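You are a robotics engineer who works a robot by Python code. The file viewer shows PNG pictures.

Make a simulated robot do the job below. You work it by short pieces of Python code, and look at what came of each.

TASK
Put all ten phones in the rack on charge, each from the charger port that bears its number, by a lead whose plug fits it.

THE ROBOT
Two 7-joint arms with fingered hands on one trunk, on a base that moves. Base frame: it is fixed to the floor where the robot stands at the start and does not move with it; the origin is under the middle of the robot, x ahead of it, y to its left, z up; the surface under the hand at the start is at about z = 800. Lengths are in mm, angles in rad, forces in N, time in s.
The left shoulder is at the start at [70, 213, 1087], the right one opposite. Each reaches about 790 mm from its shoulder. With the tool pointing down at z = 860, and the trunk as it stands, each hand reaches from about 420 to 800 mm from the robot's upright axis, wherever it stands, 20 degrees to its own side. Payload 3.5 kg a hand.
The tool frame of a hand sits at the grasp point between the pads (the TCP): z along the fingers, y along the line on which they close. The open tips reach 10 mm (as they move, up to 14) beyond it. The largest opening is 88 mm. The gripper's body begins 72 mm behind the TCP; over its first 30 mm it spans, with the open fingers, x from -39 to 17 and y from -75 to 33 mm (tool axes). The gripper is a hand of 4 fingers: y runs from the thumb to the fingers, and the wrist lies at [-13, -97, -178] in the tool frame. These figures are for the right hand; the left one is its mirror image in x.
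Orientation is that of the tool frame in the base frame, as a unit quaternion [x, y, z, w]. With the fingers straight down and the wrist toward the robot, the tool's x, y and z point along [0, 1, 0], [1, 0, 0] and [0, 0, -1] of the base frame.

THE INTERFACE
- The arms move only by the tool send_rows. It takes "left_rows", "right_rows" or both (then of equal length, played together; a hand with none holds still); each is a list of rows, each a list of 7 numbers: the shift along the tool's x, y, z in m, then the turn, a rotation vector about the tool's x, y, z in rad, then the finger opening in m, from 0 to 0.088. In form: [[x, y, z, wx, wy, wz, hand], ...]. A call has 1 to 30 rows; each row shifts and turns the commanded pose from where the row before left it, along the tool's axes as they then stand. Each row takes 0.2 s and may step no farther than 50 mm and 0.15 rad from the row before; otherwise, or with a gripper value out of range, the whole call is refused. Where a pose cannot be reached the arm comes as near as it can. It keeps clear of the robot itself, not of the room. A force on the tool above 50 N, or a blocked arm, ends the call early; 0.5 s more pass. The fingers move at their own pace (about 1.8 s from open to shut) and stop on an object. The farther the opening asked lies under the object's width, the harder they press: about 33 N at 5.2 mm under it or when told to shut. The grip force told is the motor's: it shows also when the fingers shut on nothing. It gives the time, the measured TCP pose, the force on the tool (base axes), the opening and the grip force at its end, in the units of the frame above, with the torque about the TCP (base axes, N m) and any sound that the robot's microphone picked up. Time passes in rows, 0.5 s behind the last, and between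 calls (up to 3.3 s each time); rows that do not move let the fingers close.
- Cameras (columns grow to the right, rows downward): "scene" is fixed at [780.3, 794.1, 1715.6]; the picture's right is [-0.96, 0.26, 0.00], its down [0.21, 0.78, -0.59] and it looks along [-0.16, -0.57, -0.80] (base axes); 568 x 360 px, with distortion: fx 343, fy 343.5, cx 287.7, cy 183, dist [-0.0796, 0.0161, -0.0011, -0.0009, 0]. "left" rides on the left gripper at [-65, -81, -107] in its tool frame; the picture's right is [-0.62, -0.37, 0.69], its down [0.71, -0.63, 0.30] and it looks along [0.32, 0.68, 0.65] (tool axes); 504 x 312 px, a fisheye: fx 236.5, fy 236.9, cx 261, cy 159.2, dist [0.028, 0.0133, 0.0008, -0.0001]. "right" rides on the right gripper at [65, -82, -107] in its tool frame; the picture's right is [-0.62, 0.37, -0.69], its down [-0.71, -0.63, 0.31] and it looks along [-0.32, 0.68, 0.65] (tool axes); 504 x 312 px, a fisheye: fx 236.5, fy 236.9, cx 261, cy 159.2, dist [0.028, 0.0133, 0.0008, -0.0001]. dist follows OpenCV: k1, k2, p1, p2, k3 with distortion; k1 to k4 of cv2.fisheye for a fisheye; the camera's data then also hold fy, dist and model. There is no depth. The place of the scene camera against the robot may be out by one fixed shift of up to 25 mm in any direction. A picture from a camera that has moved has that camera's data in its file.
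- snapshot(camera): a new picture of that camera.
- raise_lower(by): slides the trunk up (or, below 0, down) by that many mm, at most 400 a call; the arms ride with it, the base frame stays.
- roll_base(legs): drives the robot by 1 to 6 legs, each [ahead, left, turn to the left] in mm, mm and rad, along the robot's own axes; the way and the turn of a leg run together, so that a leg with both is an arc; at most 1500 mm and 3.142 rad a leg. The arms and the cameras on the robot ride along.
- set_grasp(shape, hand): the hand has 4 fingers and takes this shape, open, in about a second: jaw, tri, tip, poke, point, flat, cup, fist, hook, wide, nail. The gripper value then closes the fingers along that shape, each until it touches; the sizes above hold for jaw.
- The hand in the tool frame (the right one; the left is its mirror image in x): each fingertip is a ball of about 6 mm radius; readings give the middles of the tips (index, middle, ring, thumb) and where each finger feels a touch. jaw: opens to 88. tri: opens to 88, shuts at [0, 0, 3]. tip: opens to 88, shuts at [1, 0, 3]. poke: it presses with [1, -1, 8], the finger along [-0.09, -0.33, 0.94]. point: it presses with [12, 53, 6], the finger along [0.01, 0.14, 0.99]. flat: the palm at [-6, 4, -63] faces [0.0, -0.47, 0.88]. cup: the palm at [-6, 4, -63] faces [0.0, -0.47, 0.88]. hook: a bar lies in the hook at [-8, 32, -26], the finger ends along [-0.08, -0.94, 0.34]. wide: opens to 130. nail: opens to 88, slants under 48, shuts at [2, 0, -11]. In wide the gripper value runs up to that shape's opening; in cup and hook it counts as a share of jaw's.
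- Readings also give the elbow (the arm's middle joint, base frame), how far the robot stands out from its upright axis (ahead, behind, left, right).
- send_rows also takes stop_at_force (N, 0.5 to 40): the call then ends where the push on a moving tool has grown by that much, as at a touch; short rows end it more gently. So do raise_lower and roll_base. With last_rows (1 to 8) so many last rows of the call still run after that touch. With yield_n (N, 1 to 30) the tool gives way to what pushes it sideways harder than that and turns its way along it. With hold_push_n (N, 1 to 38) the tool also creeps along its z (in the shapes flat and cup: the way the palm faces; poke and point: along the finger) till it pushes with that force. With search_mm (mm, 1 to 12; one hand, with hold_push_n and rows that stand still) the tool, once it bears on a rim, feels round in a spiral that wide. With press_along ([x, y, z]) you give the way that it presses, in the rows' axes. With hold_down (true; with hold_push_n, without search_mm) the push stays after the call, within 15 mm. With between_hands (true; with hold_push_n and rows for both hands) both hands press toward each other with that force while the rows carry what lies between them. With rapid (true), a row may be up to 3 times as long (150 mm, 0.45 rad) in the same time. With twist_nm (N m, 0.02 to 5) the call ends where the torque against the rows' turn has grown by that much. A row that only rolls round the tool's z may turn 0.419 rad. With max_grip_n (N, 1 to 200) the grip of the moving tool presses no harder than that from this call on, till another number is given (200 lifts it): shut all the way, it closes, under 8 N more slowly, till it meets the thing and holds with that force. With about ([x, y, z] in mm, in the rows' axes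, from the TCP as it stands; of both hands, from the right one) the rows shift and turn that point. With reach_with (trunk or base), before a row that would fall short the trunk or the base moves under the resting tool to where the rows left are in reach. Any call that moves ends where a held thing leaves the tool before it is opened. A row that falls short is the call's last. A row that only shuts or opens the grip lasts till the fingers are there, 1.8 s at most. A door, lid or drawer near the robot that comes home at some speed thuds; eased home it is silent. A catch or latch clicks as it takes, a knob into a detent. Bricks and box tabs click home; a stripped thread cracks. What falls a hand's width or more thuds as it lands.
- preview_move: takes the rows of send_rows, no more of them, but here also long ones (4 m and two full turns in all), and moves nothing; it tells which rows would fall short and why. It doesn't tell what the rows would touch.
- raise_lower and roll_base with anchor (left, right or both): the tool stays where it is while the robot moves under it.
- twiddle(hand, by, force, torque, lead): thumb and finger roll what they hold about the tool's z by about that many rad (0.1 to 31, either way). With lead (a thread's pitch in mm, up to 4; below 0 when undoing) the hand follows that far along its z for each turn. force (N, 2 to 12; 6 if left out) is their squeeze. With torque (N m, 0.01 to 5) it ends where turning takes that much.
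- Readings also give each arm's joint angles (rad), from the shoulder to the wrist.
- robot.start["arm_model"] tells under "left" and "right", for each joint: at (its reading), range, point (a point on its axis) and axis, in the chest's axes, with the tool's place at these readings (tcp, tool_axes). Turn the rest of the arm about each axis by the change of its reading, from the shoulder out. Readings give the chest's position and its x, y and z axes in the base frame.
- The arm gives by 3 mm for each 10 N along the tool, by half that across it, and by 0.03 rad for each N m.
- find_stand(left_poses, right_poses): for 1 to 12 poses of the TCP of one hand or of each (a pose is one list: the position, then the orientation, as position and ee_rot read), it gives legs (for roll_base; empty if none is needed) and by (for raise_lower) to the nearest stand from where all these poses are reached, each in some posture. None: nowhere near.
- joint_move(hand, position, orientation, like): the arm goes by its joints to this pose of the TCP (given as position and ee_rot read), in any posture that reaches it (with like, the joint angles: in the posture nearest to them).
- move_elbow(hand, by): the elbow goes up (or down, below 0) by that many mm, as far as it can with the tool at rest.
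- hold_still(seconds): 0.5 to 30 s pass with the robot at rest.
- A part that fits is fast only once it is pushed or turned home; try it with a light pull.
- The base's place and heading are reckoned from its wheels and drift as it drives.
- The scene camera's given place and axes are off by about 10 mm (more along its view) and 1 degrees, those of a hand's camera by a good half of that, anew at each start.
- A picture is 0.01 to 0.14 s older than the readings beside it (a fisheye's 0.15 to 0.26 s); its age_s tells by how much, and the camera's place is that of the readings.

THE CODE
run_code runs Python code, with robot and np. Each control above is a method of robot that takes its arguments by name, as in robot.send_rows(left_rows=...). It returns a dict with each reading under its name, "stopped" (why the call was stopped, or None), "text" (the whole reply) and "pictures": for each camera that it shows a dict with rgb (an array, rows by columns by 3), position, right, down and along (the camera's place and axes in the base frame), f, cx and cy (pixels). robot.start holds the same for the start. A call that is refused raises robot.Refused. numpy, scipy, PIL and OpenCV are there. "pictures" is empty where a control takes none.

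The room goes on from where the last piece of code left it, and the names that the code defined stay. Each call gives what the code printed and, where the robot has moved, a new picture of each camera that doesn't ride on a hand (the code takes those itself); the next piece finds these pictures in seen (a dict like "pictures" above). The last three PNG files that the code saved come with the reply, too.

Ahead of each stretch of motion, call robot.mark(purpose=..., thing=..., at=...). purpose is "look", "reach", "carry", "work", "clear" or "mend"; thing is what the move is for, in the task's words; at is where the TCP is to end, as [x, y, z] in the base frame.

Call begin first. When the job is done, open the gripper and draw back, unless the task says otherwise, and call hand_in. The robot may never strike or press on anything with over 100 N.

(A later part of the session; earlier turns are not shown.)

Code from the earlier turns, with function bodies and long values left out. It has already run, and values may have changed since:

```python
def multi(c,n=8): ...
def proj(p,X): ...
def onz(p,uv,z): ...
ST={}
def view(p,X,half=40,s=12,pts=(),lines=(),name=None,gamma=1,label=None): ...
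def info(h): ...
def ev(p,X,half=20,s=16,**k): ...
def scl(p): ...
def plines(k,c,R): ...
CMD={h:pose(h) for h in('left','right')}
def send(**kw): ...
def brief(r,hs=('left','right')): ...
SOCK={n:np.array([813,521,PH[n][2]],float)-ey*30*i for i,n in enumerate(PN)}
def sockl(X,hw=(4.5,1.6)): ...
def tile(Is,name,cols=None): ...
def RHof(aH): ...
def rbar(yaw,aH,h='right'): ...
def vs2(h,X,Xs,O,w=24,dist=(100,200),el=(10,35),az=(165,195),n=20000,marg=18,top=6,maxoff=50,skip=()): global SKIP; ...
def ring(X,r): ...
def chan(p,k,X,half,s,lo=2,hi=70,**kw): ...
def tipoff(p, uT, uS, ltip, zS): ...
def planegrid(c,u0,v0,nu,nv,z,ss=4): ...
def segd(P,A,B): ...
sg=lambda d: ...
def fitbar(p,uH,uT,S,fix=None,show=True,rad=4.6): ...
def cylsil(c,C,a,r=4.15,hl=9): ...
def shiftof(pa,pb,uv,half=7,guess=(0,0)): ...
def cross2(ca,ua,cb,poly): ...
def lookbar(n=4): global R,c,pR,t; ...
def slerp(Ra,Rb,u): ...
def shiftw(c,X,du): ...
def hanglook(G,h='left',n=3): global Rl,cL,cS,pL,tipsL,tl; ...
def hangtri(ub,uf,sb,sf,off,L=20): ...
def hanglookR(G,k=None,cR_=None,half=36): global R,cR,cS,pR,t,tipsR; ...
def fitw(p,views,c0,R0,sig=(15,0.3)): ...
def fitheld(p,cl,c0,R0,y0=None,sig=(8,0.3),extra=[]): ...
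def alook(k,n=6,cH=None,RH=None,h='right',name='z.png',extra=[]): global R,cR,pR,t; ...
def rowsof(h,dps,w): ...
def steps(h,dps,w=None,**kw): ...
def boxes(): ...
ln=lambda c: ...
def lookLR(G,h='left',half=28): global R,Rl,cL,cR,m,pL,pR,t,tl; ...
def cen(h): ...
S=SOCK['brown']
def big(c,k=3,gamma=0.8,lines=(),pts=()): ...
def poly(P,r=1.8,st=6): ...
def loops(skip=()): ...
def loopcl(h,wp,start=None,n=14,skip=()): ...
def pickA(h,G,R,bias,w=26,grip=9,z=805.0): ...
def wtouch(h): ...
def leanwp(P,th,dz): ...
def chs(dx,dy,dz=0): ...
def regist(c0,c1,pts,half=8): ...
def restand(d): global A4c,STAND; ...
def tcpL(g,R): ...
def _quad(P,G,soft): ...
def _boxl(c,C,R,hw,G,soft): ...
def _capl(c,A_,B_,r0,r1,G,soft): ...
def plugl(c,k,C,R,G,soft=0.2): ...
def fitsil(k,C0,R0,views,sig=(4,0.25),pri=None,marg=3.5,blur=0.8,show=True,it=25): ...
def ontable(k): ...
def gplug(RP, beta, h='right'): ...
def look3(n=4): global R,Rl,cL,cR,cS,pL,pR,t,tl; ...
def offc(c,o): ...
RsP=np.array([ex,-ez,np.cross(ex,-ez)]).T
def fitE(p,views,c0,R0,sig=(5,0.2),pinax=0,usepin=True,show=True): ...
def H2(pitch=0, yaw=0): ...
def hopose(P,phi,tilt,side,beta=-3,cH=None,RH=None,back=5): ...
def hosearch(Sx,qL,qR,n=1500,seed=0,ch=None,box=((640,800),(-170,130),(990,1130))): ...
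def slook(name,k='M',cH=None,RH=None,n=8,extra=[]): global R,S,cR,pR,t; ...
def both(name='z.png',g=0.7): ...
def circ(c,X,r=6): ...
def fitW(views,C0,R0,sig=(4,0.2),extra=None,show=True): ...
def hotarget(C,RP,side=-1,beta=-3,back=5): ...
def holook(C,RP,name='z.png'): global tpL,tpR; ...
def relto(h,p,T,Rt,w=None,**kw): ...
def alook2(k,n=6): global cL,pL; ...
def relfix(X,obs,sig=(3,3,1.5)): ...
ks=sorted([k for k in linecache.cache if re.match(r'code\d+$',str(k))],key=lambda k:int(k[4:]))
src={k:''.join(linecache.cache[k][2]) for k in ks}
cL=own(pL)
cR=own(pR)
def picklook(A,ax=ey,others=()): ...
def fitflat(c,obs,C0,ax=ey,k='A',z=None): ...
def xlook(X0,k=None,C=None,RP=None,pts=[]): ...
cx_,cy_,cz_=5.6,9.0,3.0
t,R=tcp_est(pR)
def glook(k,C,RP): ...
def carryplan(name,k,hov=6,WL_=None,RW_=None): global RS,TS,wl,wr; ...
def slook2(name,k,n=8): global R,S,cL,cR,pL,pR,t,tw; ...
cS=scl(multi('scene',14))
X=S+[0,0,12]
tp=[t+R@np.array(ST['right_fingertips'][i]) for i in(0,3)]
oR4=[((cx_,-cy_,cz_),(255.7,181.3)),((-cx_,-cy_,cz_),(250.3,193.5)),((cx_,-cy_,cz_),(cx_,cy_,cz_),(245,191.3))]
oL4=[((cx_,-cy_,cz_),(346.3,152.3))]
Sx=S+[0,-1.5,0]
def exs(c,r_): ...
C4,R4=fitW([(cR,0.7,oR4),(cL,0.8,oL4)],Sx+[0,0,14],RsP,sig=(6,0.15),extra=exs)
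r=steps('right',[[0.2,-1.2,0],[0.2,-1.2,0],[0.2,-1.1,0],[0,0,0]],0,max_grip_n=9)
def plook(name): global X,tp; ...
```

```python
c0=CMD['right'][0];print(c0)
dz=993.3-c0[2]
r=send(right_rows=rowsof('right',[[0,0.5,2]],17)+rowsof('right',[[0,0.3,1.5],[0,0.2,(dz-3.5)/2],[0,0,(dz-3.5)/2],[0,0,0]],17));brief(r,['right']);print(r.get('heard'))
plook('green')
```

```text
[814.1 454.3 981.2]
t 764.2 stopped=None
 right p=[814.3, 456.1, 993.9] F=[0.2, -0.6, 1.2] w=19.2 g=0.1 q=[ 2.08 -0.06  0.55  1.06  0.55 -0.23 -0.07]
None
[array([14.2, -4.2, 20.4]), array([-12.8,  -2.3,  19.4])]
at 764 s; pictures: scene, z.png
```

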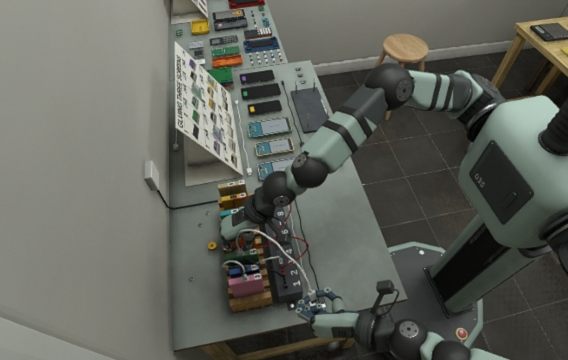

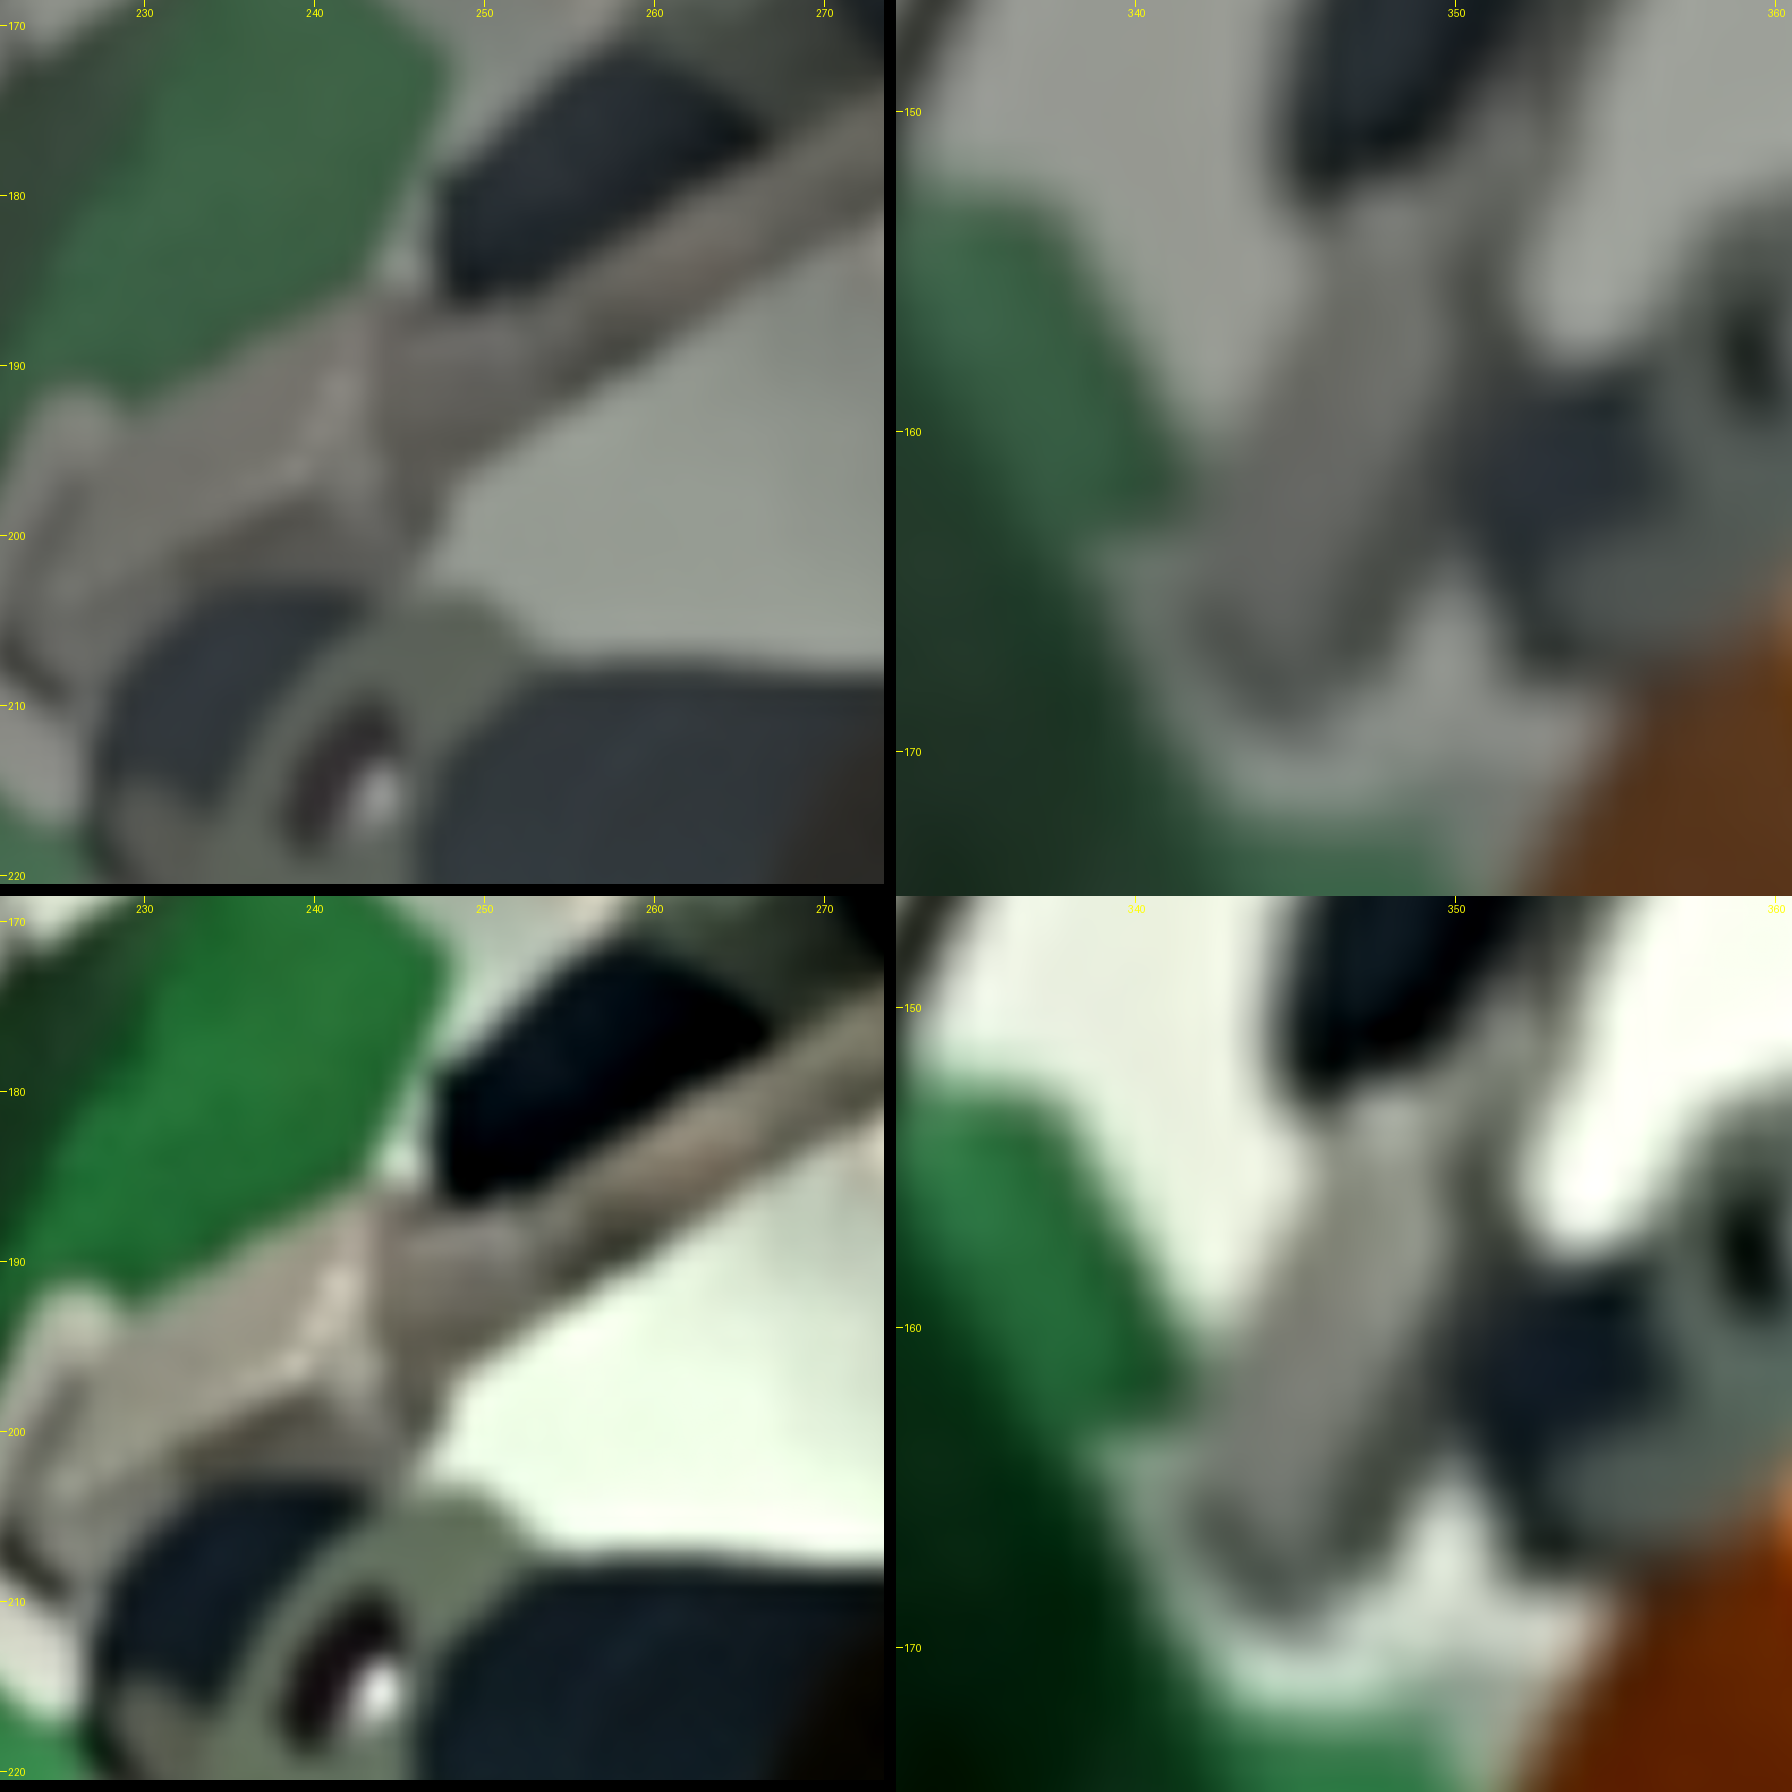

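```python
oR4=[((cx_,-cy_,cz_),(243.5,185.7)),((-cx_,-cy_,cz_),(238.5,197.5)),((-cx_,-cy_,-cz_),(245.5,202.7)),((cx_,-cy_,cz_),(cx_,cy_,cz_),(230,192.3)),((-cx_,cy_,cz_),(223,206))]
oL4=[((cx_,-cy_,cz_),(346.5,152.7)),((cx_,cy_,cz_),(341.7,162)),((-cx_,cy_,cz_),(344.7,167.3)),((-cx_,cy_,-cz_),(347.7,167.5))]
Sx=onz(cR,(225.6,203.3),S[2]);print(Sx-S,proj(cL,S))
def exs(c,r_):
    m_=c+r_[:,1]*(c[2]-S[2]);return [(m_[0]-Sx[0])/0.5,(m_[1]-Sx[1])/0.5]
C4,R4=fitW([(cR,0.3,oR4),(cL,0.8,oL4)],Sx+[0,0,13],RsP,sig=(6,0.08),extra=exs)
print(C4-Sx,'tip',C4+R4[:,1]*15.9-Sx,R4[:,1],R4[:,0]);print([(R4.T@(x-C4)).round(1) for x in tp])
tile([view(cR,(240,197),26,17,gamma=0.7,lines=plines('C',C4,R4)+[sockl(Sx)]+[circ(cR,x) for x in tp]),view(cL,X,14,32,gamma=0.7,lines=plines('C',C4,R4)+[sockl(Sx)]+[circ(cL,x) for x in tp])],'z.png',2)
```

```text
[-0.16  0.22  0.  ] [343.52 167.17]
res [ 0.4 -1.2 -0.2  0.3  0.   0.6  0.2 -0.5  0.  -0.  -0.4 -0.3  0.4 -0.1  0.1  0.3  0.1] offs [ 0.   0.   0.2 -0.4] 
 d(local) [ 0.3  0.7 -0.2] rot(local) [-0.6 -1.8  1. ]
[ 0.3  -0.2  12.31] tip [ 0.02 -0.37 -3.58] [-0.02 -0.01 -1.  ] [ 1.   -0.01 -0.02]
[array([13.9, -8.3, -4.2]), array([-13. ,  -6.8,  -2.5])]
at 764 s; pictures: z.png
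```

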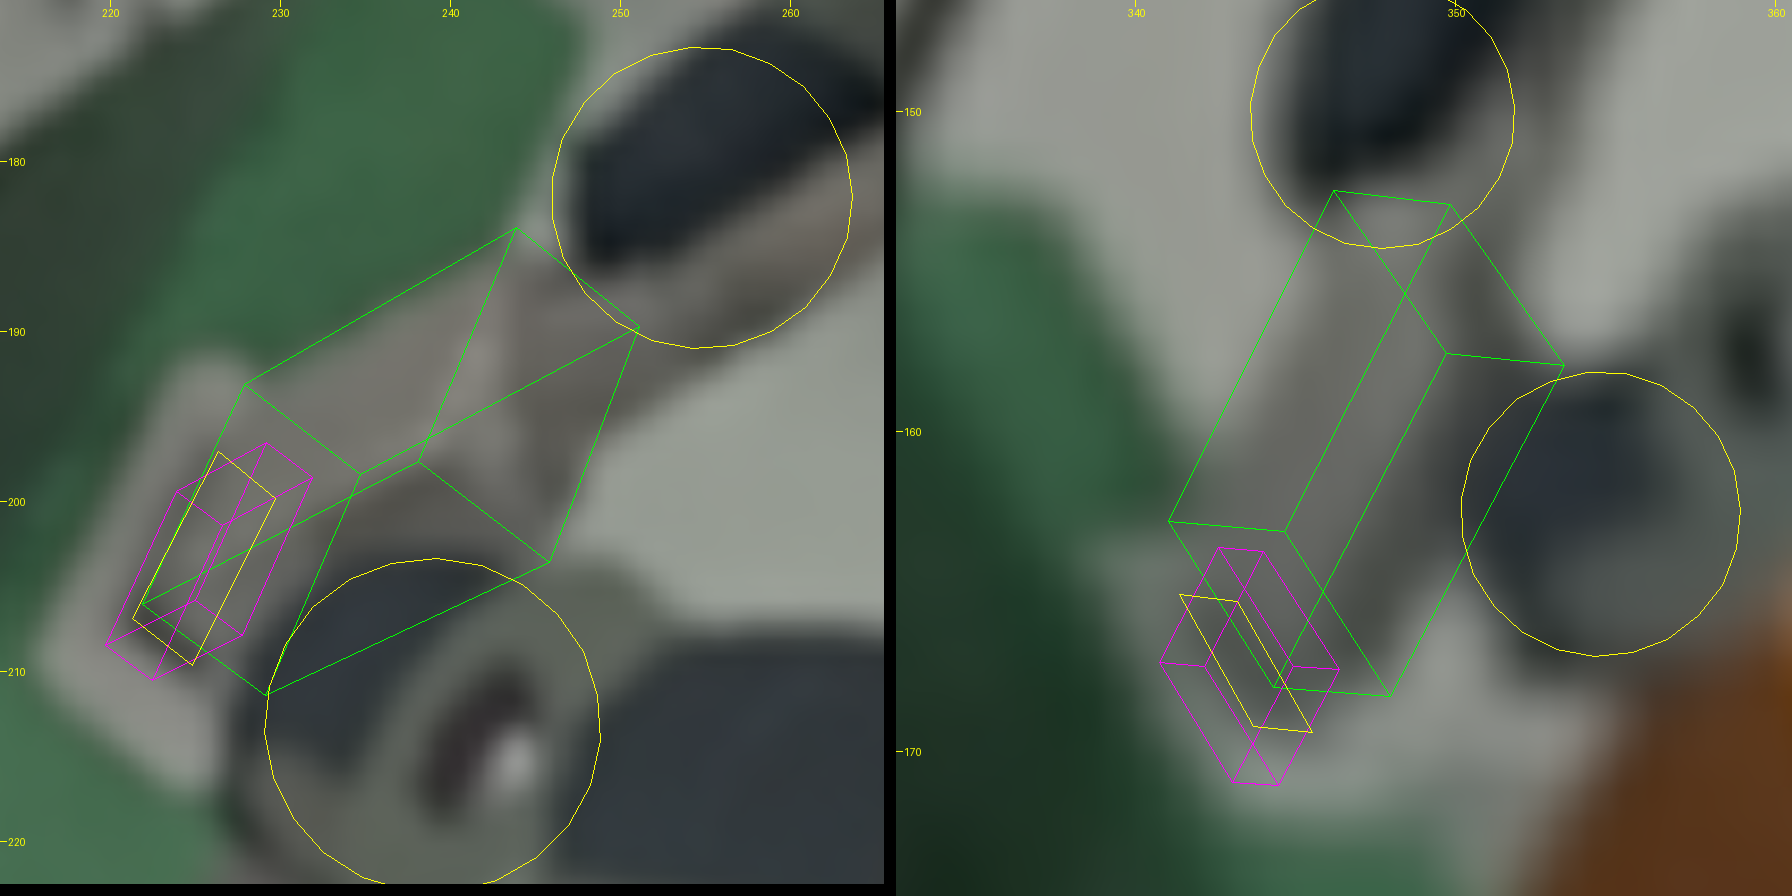

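```python
r=send(right_rows=rowsof('right',[[-0.2,1.2,-1],[-0.2,1.1,-1]],17)+rowsof('right',[[0,0,0]],0),max_grip_n=10);brief(r,['right']);info('right')
plook('green');print([(R4.T@(x-C4)).round(1) for x in tp])
```

```text
t 766.1 stopped=None
 right p=[814.4, 459.5, 990.8] F=[-1.0, 0.4, 0.0] w=7.2 g=10.2 q=[ 2.07 -0.07  0.55  1.06  0.55 -0.23 -0.06]
   touch [[-0.3, 7.3, 3.0], None, None, [0.1, -5.2, 3.6]]
  tips [[0.3, 10.3, 3.4], [0.2, -8.7, 3.2]] mid [815.4 460.  987.6] touch [[-0.3, 7.3, 3.0], None, None, [0.1, -5.2, 3.6]]
[array([11.2, -1.5, 17.5]), array([-7.7,  0.2, 16.8])]
[array([11. , -5.4, -1.5]), array([-7.9, -4.4,  0.1])]
at 766 s; pictures: scene, z.png
```

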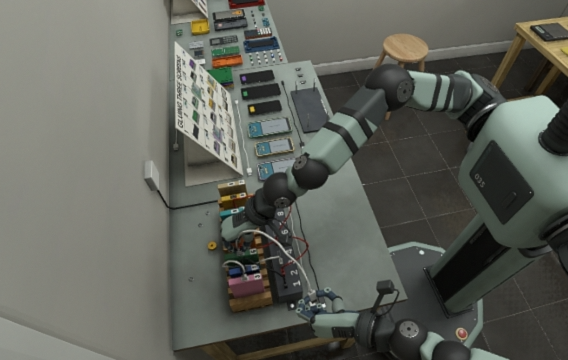

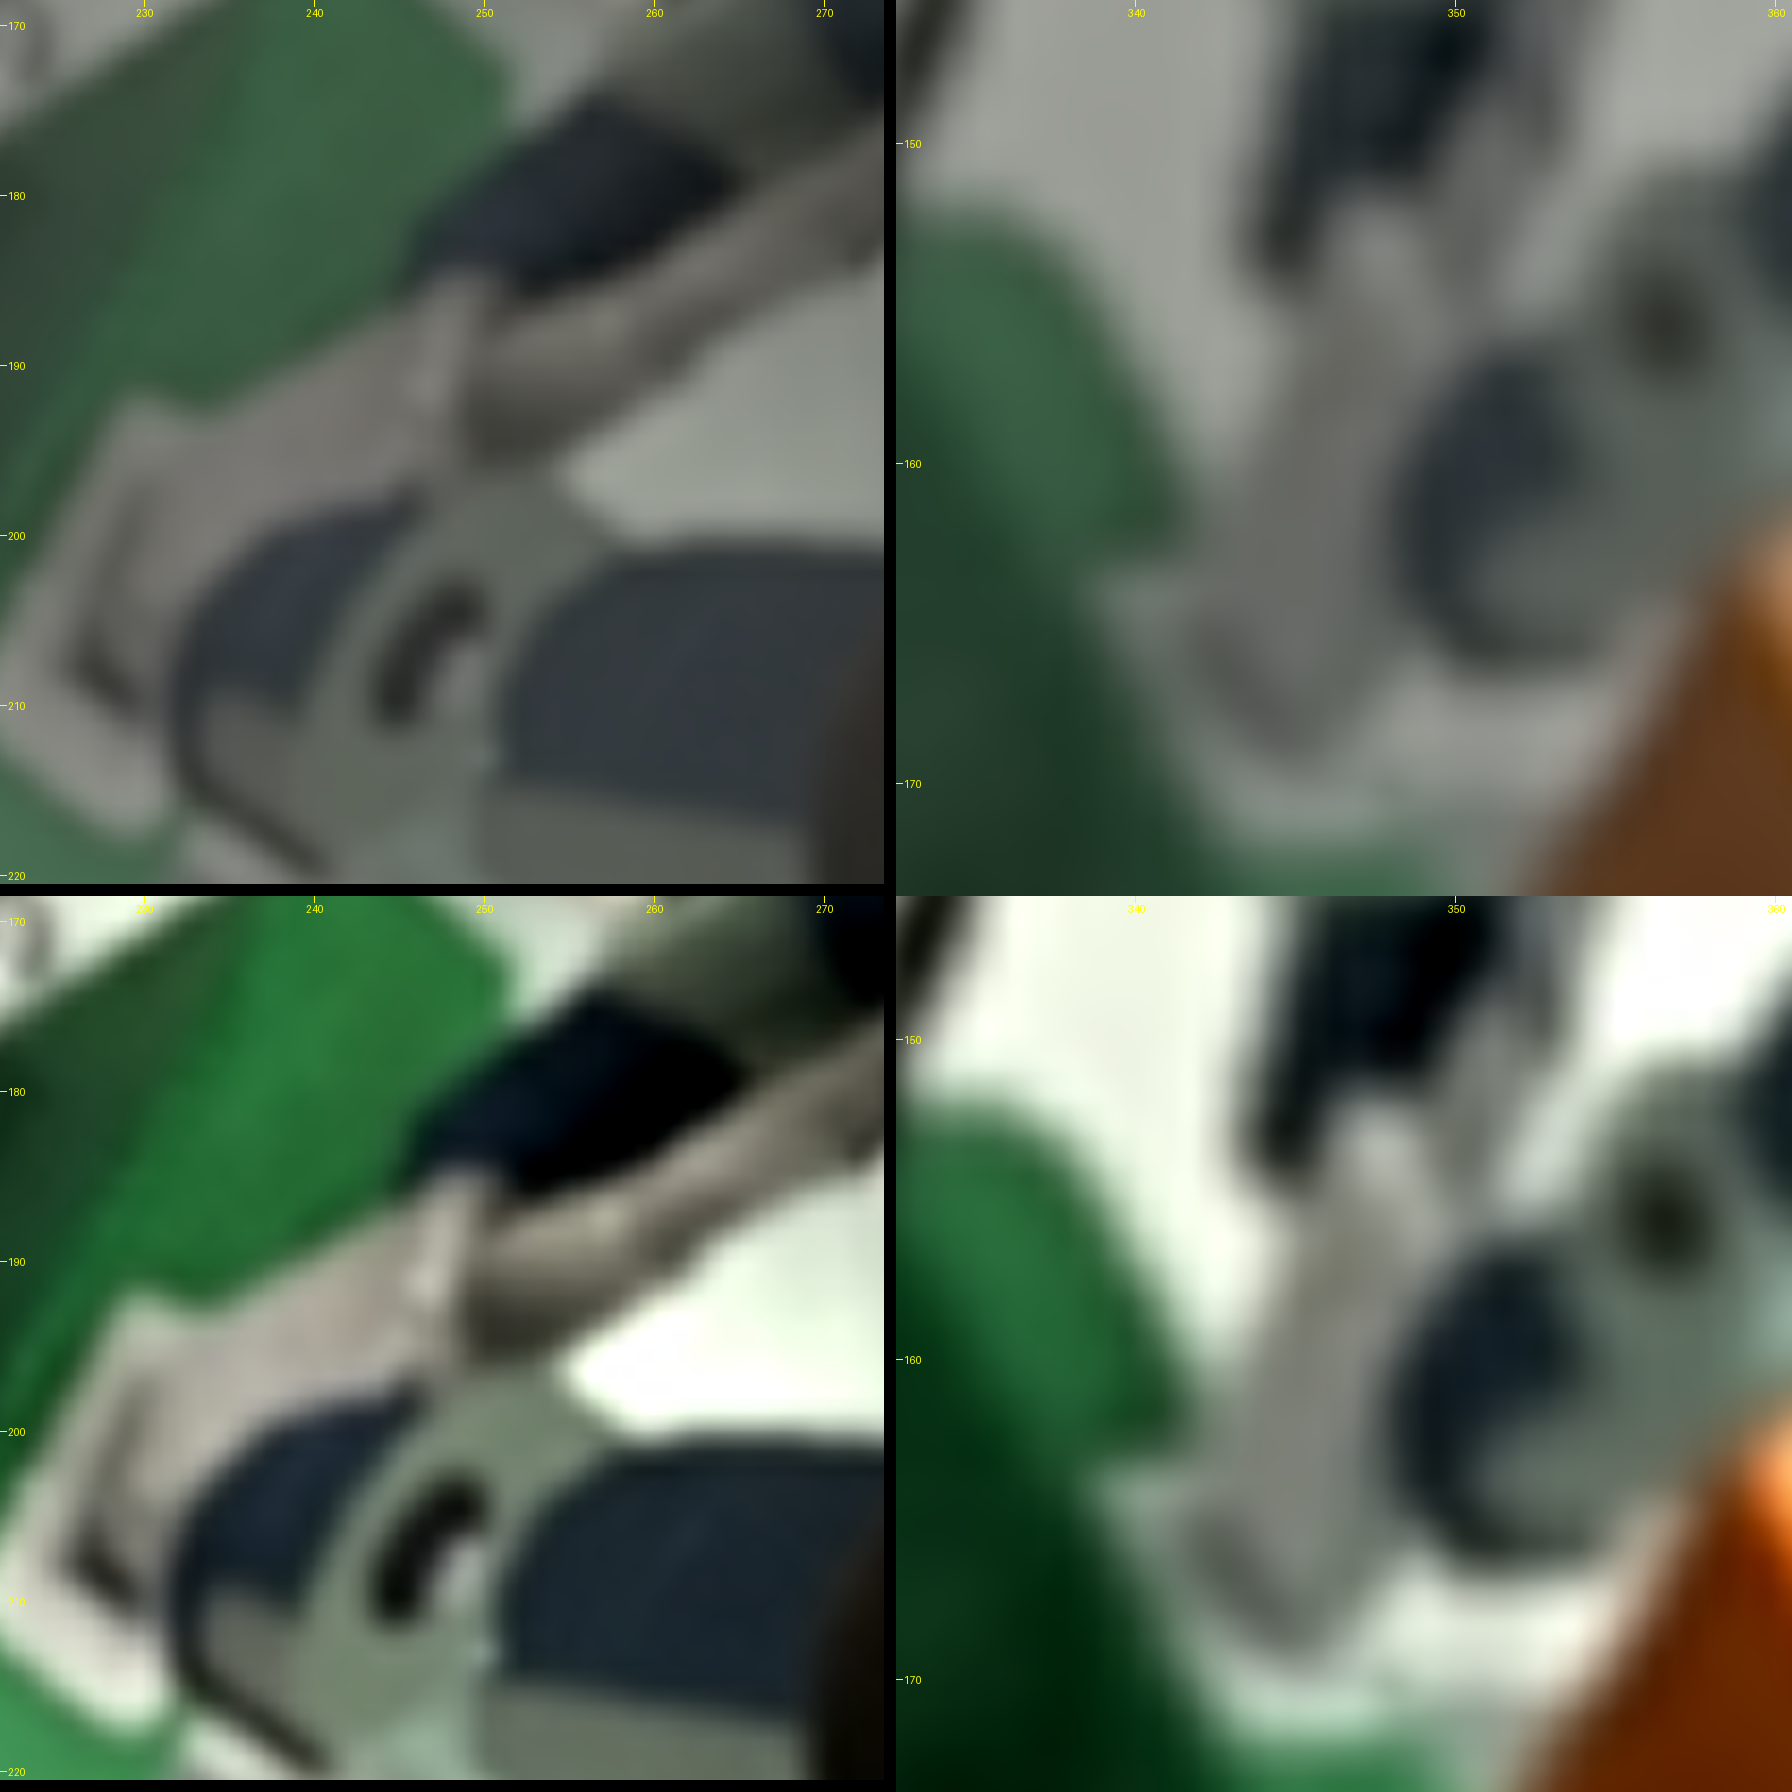

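```python
robot.mark(purpose='work',thing='small plug into phone 6',at=[814,459,986])
r=steps('right',[[-0.2,-0.35,-2]]*4+[[0,0,0]],0,max_grip_n=11);print(r.get('heard'));plook('green')
```

```text
t 767.2 stopped=None
 right p=[813.6, 458.2, 990.2] F=[-1.2, -1.1, 8.4] w=9.6 g=10.9 q=[ 2.07 -0.06  0.55  1.07  0.54 -0.22 -0.06]
   touch [[2.8, 8.2, 2.9], None, None, [0.9, -4.8, 3.2]]
  tips [[1.6, 11.3, 3.3], [0.4, -8.3, 2.3]] mid [815.4 459.3 987.6] touch [[2.8, 8.2, 2.9], None, None, [0.9, -4.8, 3.2]]
None
[array([11.8, -1.6, 16.4]), array([-7.9, -1.1, 16.2])]
at 767 s; pictures: scene, z.png
```

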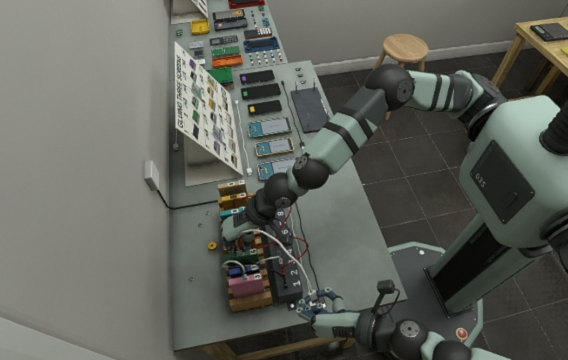

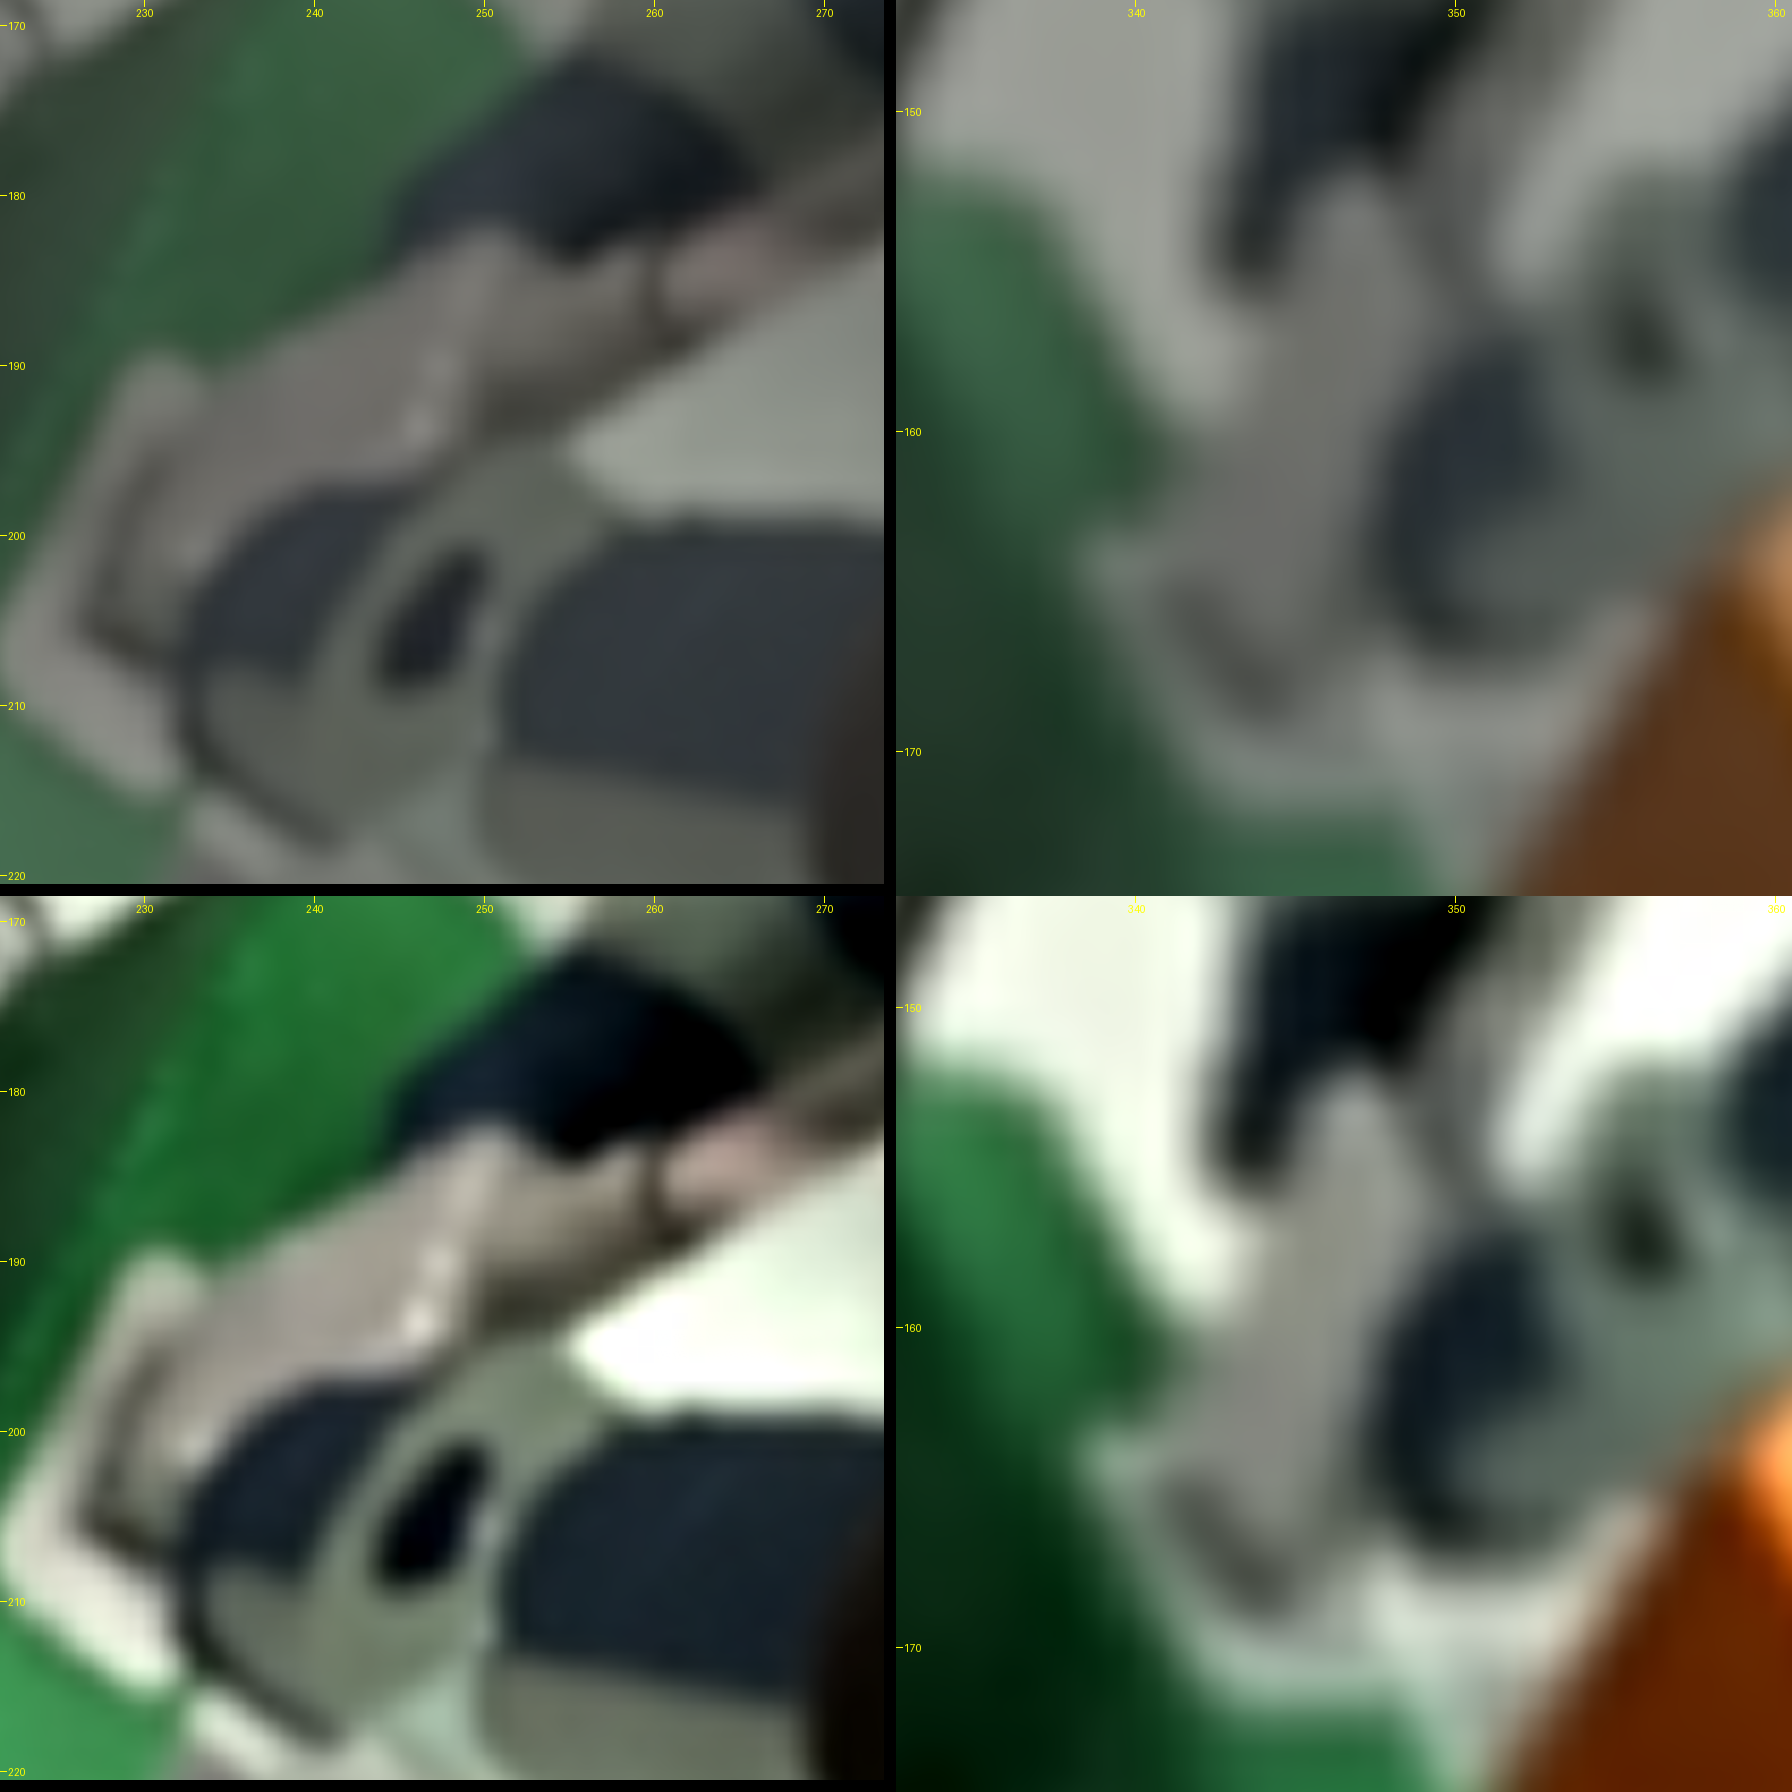

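```python
r=steps('right',[[-0.3,0.1,-2]]*2+[[0,0,0]],0,max_grip_n=11);print(r.get('heard'));plook('green')
```

```text
t 768.3 stopped=None
 right p=[813.1, 456.9, 987.8] F=[-0.4, -0.1, 11.0] w=10.6 g=11.1 q=[ 2.06 -0.06  0.55  1.07  0.54 -0.21 -0.06]
   touch [[1.1, 7.9, 1.9], None, None, [1.0, -3.8, 1.6]]
  tips [[1.6, 11.3, 3.3], [1.3, -7.8, 2.0]] mid [815.2 458.4 985.4] touch [[1.1, 7.9, 1.9], None, None, [1.0, -3.8, 1.6]]
None
[array([11.1, -2.7, 14.2]), array([-8. , -1.2, 14.3])]
at 769 s; pictures: scene, z.png
```

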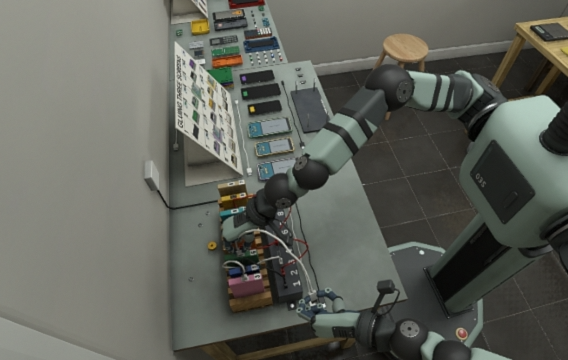

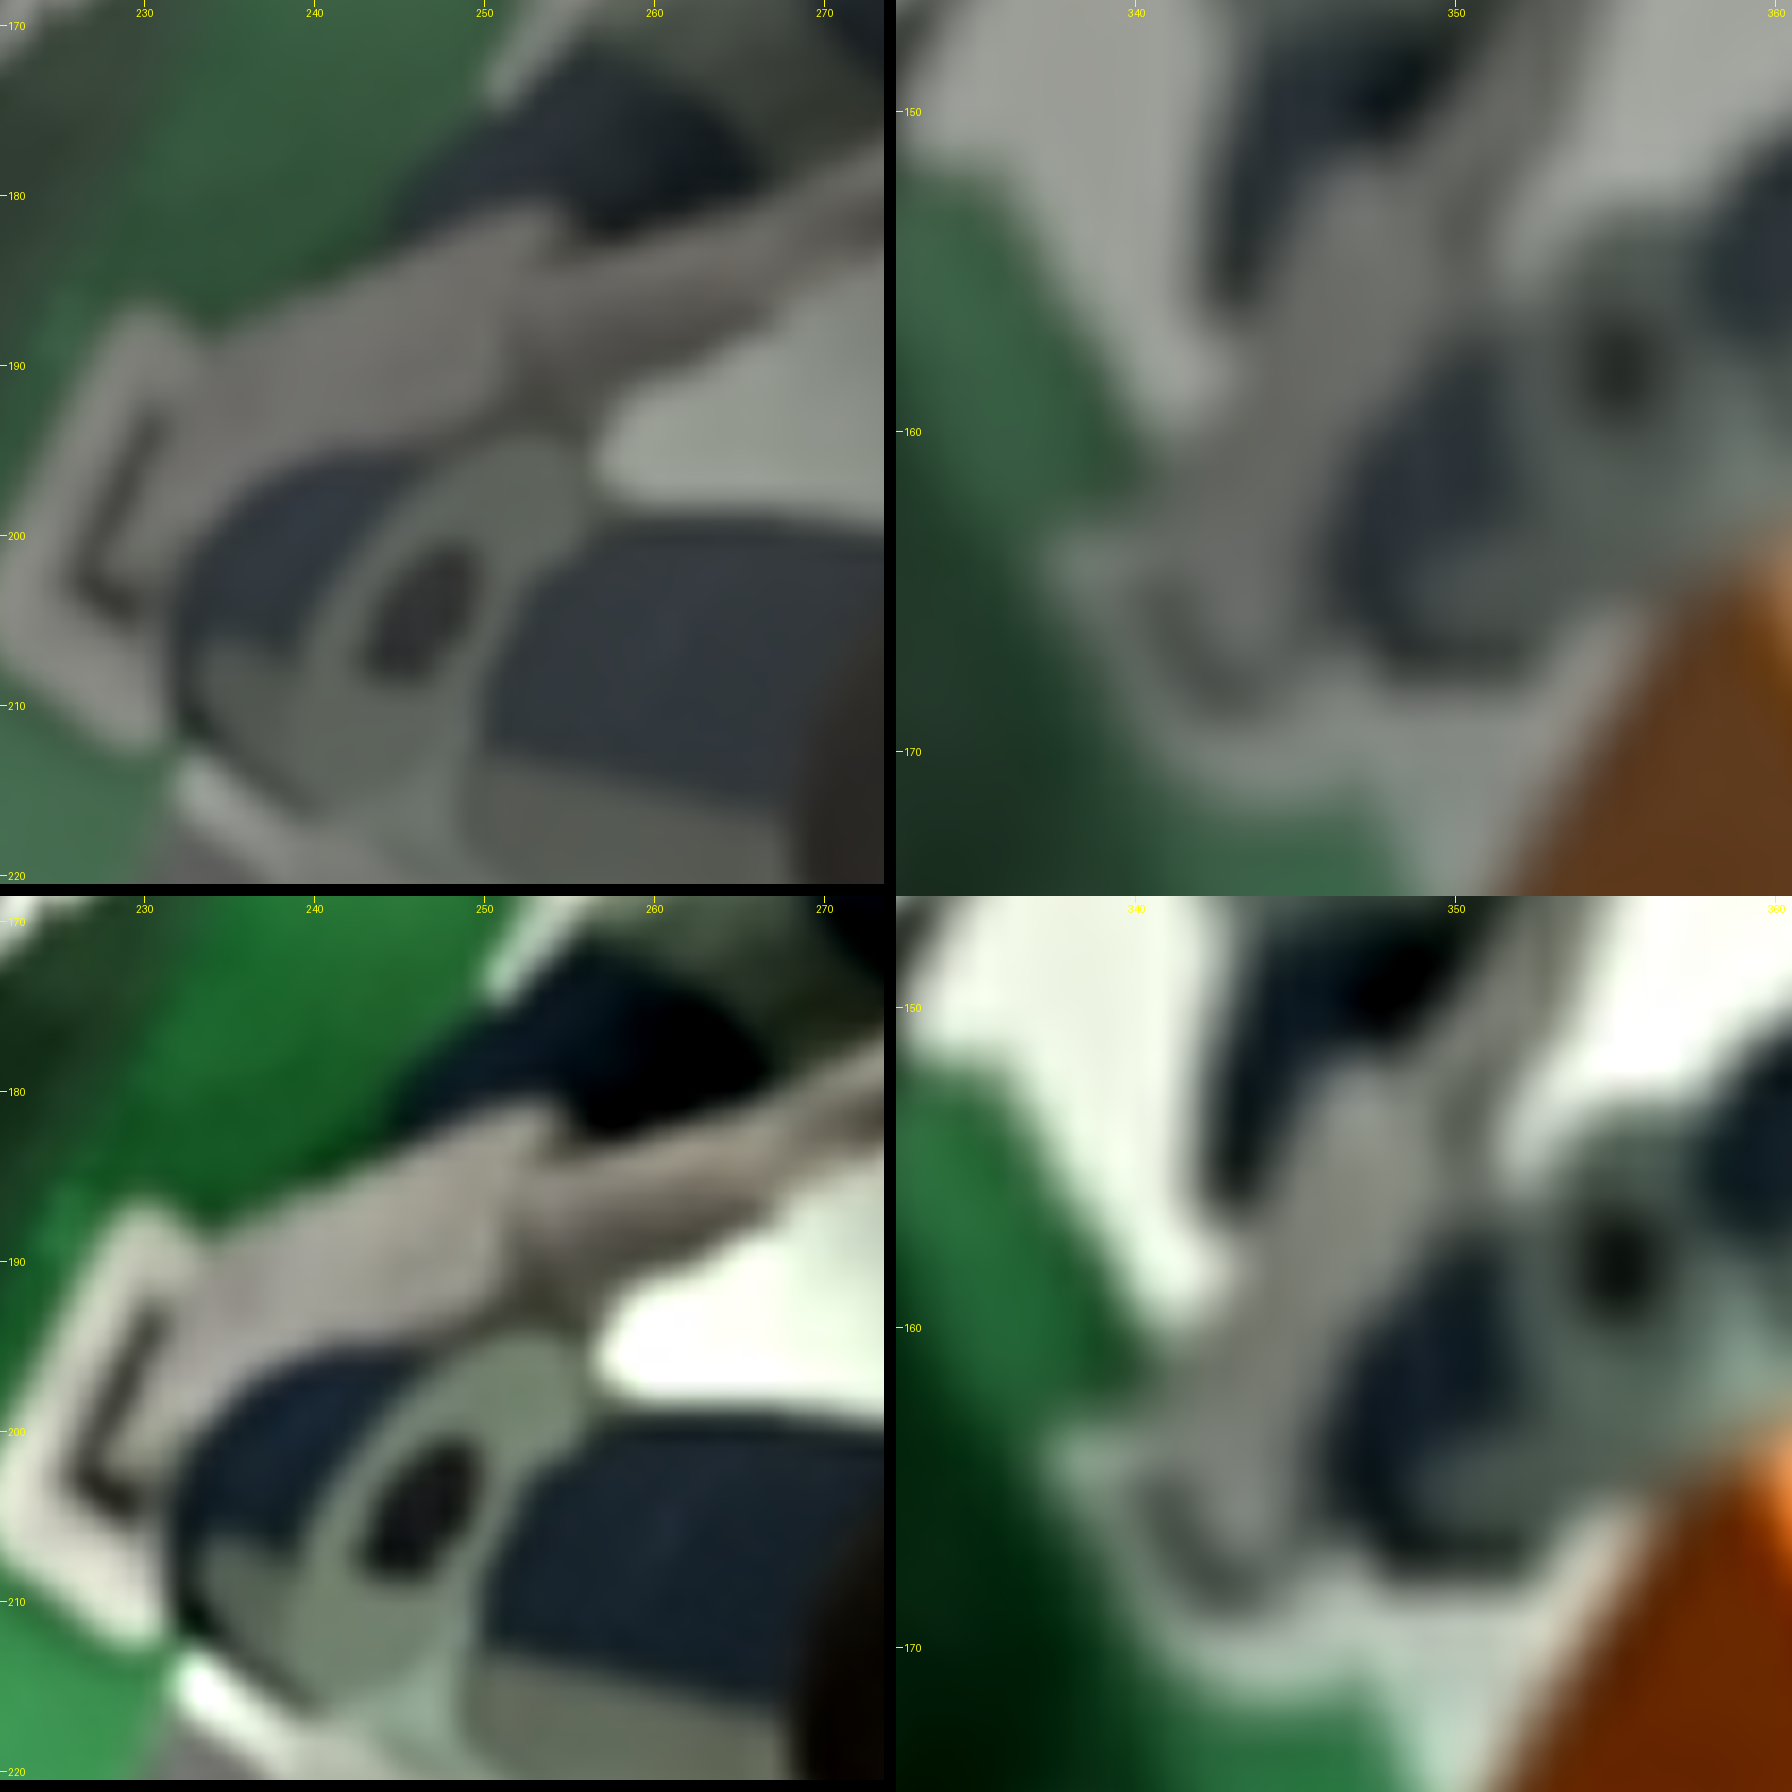

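```python
oR4=[((cx_,-cy_,cz_),(254,180.3)),((-cx_,-cy_,cz_),(249,192.5)),((cx_,-cy_,cz_),(cx_,cy_,cz_),(235,188.2)),((cx_,cy_,cz_),(233.7,188.7))]
oL4=[((cx_,-cy_,cz_),(346.7,151.7)),((cx_,cy_,cz_),(340.7,161.5)),((-cx_,cy_,cz_),(343.7,167))]
Sx=onz(cR,(229.6,198.7),S[2]);print(Sx-S,proj(cL,S),proj(cL,Sx))
C4,R4=fitW([(cR,0.3,oR4),(cL,0.8,oL4)],Sx+[0,0,13],RsP,sig=(6,0.15),extra=exs)
print(C4-Sx,'tip',C4+R4[:,1]*15.9-Sx,R4[:,1],R4[:,0]);print([(R4.T@(x-C4)).round(1) for x in tp])
tile([view(cR,(240,195),26,17,gamma=0.7,lines=plines('C',C4,R4)+[sockl(Sx)]+[circ(cR,x) for x in tp]),view(cL,X,14,32,gamma=0.7,lines=plines('C',C4,R4)+[sockl(Sx)]+[circ(cL,x) for x in tp]),view(cR,(165,150),26,17,gamma=0.8)],'z.png',2)
i0=[i for i,k in enumerate(ks) if "'pink'" in src[k] and ('hold_push' in src[k] or 'stop_at_force' in src[k])];print([ks[i] for i in i0])
i1=[i for i,k in enumerate(ks) if "phone 3" in src[k]];print([ks[i] for i in i1])
```

```text
[-0.19  2.19  0.  ] [343.44 167.07] [342.25 167.05]
res [-0.1 -0.  -0.   0.1 -0.1  0.2 -0.1  0.2  0.  -0.1  0.5 -0.  -0.4] offs [ 0.   0.1 -0.1 -0.1] 
 d(local) [ 0.9 -0.1 -2. ] rot(local) [7.9 1.2 4.6]
[ 0.81 -2.   13.09] tip [-0.34  0.25 -2.61] [-0.07  0.14 -0.99] [ 1.   -0.05 -0.08]
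[array([10.5, -2.2, -2. ]), array([-8.6, -0.8, -1.8])]
[]
[]
at 769 s; pictures: z.png
```

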